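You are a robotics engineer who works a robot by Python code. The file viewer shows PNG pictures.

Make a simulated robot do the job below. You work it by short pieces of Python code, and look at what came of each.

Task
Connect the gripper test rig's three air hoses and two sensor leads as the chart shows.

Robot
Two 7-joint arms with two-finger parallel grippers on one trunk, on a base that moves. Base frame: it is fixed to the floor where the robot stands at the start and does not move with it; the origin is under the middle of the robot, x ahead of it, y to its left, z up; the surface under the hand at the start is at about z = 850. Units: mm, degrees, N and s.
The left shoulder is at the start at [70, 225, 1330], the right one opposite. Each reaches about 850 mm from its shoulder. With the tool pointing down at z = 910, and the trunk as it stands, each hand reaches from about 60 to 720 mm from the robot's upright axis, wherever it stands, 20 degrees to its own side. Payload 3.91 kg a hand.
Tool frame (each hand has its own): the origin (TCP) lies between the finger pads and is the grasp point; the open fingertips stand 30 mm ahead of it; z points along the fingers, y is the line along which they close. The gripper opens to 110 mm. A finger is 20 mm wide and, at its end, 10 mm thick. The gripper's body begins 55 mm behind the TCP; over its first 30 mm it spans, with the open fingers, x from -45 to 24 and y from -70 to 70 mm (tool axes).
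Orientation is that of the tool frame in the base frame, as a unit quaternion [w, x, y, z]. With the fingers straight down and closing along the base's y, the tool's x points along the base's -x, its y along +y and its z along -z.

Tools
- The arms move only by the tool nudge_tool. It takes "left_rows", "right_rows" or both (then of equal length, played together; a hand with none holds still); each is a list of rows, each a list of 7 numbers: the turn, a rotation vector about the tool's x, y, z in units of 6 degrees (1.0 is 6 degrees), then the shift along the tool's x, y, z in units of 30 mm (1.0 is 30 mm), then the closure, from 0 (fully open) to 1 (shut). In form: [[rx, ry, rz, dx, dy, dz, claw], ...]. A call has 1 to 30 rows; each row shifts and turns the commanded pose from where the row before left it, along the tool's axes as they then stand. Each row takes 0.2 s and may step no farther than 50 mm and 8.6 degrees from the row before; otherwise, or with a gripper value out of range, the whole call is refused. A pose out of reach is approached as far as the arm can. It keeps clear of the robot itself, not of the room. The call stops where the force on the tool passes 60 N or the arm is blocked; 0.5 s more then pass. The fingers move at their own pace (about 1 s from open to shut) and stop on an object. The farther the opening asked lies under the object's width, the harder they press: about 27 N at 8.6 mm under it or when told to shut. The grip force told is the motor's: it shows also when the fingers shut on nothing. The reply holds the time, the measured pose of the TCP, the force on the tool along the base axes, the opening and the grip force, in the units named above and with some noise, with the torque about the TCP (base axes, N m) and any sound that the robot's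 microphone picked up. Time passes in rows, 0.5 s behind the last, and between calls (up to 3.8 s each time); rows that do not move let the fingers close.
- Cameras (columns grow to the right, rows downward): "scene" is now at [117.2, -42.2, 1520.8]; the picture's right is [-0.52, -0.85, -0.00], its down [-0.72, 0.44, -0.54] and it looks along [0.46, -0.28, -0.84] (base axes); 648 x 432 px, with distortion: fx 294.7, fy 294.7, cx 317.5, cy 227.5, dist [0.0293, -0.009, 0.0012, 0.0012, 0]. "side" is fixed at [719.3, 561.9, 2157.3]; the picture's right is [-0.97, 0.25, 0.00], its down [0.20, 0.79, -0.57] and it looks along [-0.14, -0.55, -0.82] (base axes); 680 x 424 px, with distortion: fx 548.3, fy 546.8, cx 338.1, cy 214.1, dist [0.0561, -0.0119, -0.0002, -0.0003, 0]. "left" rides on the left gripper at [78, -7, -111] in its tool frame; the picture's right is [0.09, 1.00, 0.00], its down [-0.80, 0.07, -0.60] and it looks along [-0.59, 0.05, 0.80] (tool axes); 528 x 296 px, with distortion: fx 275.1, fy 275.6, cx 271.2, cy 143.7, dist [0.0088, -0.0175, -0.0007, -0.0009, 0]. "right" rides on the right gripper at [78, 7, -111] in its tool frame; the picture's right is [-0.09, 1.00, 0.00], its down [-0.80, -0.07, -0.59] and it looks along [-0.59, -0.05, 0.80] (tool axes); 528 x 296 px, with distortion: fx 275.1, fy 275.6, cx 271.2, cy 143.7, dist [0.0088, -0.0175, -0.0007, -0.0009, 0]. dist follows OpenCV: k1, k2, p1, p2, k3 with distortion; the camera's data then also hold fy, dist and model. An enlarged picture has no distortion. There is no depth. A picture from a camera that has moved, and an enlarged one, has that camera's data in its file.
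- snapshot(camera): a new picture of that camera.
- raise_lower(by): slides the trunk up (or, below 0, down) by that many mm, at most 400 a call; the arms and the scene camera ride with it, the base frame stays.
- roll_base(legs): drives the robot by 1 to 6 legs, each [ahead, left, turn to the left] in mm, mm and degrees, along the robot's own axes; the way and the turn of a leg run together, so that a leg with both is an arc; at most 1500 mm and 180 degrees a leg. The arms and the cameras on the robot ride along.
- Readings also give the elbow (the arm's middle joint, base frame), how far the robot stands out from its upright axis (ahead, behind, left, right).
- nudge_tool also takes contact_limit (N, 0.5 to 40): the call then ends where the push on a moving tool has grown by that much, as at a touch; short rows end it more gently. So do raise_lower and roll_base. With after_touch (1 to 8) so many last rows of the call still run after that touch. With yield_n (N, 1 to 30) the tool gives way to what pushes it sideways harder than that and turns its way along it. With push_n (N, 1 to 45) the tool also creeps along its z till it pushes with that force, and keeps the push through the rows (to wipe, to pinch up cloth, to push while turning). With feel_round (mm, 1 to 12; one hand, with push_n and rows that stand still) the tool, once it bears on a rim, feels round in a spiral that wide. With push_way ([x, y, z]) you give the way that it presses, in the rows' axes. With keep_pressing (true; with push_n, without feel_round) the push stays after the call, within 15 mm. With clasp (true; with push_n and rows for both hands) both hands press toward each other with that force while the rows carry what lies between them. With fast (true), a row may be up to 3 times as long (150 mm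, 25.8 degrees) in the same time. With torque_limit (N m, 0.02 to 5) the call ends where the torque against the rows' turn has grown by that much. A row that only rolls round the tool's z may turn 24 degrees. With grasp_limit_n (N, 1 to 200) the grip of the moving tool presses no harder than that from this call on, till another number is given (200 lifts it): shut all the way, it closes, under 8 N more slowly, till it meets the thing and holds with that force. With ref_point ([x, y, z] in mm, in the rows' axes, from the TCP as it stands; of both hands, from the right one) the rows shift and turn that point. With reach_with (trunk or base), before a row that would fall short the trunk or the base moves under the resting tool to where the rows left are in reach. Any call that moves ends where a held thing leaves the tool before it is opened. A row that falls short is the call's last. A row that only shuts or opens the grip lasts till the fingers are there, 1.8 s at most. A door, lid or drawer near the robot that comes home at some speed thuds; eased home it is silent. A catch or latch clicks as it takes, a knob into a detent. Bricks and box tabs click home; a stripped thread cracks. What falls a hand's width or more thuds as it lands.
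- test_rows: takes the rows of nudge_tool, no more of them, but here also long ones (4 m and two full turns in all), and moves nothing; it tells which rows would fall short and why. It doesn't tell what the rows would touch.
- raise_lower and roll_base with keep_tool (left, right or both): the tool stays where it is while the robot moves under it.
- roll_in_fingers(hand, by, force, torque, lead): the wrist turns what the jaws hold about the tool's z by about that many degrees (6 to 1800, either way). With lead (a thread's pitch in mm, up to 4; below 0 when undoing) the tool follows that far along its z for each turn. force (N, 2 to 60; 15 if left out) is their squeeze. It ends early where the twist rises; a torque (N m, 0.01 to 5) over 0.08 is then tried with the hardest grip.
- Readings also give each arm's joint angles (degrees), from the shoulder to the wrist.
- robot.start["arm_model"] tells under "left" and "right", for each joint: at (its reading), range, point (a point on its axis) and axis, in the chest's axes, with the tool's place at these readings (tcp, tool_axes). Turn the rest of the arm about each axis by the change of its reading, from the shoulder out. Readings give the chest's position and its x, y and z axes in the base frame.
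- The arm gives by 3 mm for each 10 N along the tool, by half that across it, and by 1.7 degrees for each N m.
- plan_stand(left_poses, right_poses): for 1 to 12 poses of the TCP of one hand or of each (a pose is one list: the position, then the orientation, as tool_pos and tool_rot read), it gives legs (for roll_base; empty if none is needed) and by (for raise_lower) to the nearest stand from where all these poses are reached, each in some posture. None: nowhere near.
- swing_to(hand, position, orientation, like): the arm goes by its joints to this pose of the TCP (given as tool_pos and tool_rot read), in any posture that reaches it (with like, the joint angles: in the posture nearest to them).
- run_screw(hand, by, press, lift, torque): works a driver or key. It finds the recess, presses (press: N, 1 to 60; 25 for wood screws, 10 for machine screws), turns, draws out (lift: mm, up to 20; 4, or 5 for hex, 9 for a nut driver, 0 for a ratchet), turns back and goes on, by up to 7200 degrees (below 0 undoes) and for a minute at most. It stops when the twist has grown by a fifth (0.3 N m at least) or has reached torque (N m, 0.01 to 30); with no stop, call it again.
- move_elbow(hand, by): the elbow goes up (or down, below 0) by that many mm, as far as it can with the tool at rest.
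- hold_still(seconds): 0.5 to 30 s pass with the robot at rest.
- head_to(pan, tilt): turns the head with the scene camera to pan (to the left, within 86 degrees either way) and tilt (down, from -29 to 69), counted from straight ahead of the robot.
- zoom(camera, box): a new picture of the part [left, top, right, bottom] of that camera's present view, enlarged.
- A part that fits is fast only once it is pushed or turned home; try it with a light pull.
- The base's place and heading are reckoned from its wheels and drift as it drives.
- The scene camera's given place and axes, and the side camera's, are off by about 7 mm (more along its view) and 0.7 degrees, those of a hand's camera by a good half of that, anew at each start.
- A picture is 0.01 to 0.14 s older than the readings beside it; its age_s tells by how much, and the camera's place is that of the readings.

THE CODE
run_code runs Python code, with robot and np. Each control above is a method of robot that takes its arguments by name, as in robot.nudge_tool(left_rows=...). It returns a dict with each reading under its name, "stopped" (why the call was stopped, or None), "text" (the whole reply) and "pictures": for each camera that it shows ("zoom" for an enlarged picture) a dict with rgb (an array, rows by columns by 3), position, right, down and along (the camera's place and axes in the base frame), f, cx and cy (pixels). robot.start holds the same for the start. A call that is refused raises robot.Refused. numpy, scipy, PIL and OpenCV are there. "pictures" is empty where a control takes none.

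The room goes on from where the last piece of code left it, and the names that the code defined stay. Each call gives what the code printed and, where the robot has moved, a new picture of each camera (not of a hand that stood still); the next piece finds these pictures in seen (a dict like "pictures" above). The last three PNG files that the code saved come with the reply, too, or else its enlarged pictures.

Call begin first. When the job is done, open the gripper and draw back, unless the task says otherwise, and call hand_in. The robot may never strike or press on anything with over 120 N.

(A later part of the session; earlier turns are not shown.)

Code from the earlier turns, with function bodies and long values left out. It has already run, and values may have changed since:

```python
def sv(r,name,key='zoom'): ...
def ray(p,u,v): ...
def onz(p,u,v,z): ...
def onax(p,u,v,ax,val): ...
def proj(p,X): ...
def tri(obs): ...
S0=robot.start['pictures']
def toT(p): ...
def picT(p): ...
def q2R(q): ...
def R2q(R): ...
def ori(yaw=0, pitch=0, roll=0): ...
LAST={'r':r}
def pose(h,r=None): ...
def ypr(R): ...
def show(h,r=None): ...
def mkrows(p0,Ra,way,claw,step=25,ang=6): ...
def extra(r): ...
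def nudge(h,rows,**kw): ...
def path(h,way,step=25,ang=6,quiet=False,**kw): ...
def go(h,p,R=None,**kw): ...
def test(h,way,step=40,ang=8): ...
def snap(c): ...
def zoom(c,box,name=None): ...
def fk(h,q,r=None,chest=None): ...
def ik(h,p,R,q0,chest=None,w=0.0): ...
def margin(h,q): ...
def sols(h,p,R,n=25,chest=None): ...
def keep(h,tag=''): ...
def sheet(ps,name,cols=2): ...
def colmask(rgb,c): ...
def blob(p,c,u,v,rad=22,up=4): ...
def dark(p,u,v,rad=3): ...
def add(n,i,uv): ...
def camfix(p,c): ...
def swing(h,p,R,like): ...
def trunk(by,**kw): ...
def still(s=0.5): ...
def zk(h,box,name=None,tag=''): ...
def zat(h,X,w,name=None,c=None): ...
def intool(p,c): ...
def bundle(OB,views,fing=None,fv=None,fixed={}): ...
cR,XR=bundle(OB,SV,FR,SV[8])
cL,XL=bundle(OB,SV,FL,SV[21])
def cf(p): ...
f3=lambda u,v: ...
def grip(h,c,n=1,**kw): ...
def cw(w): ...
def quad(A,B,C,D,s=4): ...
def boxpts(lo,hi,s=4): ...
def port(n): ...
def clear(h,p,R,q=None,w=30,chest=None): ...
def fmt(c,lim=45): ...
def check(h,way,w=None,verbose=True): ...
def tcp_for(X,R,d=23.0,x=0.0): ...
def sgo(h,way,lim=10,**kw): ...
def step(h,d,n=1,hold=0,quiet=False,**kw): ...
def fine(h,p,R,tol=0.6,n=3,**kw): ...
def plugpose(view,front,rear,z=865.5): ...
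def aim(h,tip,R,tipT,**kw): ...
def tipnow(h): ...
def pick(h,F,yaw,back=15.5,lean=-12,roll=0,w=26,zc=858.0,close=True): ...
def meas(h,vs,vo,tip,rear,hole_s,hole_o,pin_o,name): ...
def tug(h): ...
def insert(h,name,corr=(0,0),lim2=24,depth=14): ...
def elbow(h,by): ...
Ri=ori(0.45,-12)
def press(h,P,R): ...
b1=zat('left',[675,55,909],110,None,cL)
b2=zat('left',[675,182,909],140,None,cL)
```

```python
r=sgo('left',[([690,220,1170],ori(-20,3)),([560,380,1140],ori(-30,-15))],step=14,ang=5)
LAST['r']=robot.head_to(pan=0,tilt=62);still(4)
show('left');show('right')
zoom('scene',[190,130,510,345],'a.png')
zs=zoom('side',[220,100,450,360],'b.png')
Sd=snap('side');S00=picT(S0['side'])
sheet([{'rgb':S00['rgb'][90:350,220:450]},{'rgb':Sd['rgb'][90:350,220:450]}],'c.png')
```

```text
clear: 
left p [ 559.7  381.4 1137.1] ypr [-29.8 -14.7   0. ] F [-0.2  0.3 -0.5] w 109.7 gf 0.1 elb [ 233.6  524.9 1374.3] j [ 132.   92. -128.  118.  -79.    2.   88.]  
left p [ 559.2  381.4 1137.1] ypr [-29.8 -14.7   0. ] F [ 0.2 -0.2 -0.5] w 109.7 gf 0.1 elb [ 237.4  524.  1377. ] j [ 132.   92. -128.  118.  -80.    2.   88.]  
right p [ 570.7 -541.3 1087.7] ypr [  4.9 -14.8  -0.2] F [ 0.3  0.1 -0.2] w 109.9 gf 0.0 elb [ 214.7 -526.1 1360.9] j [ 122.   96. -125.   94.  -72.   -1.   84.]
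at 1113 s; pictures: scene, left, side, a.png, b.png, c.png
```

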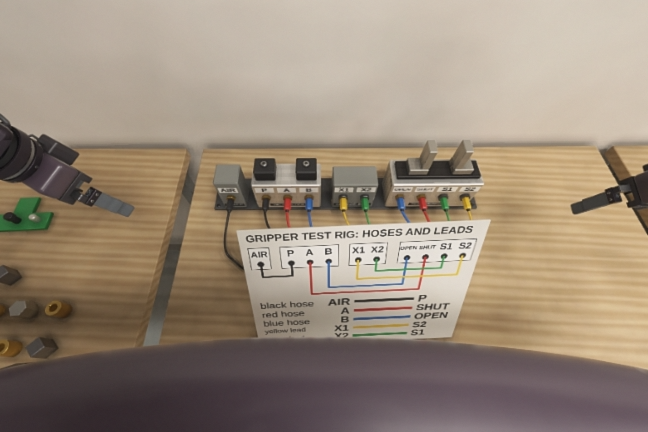

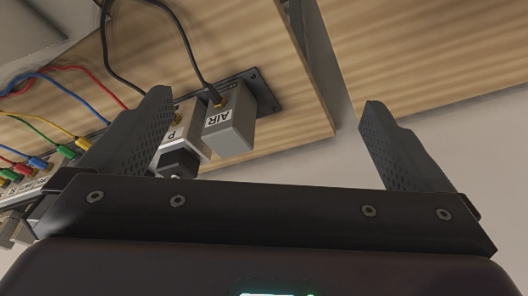

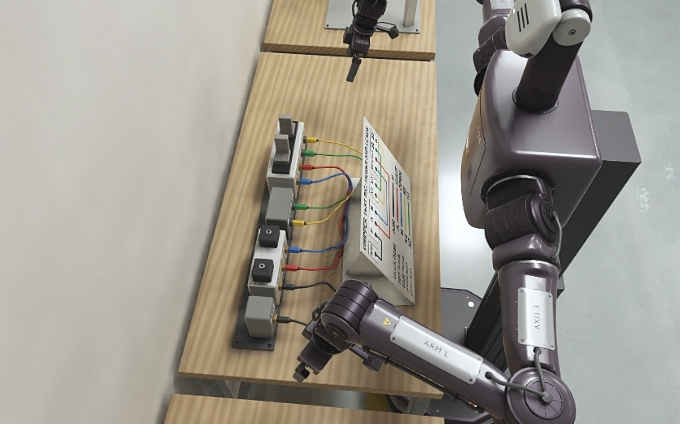

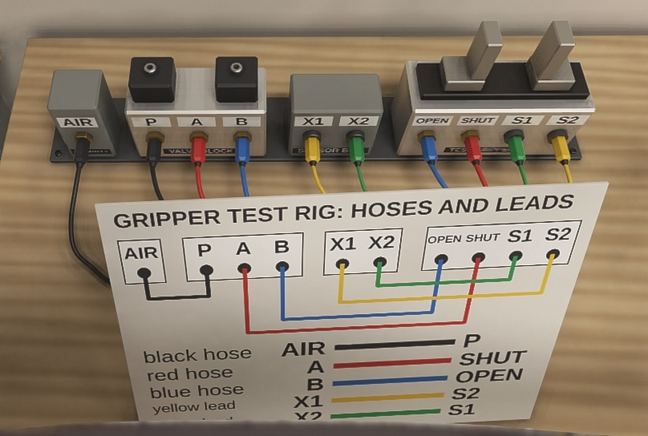

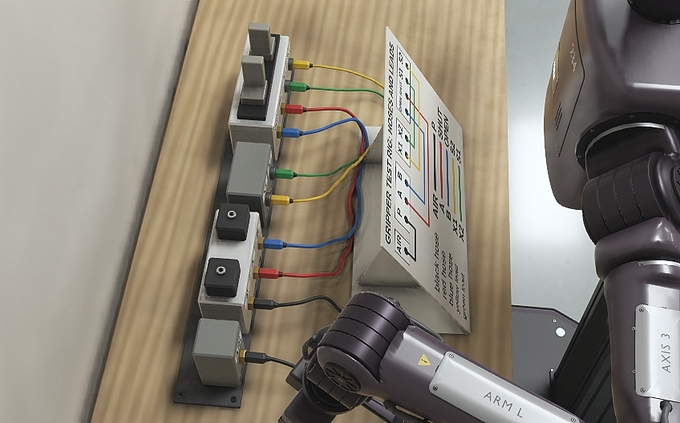

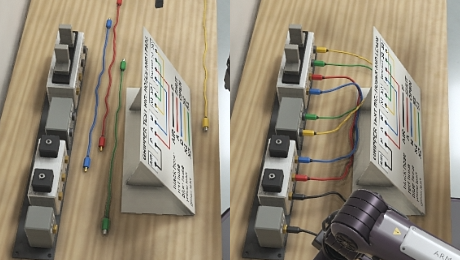

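Request:
hand_in()

```text
Handed in.
```

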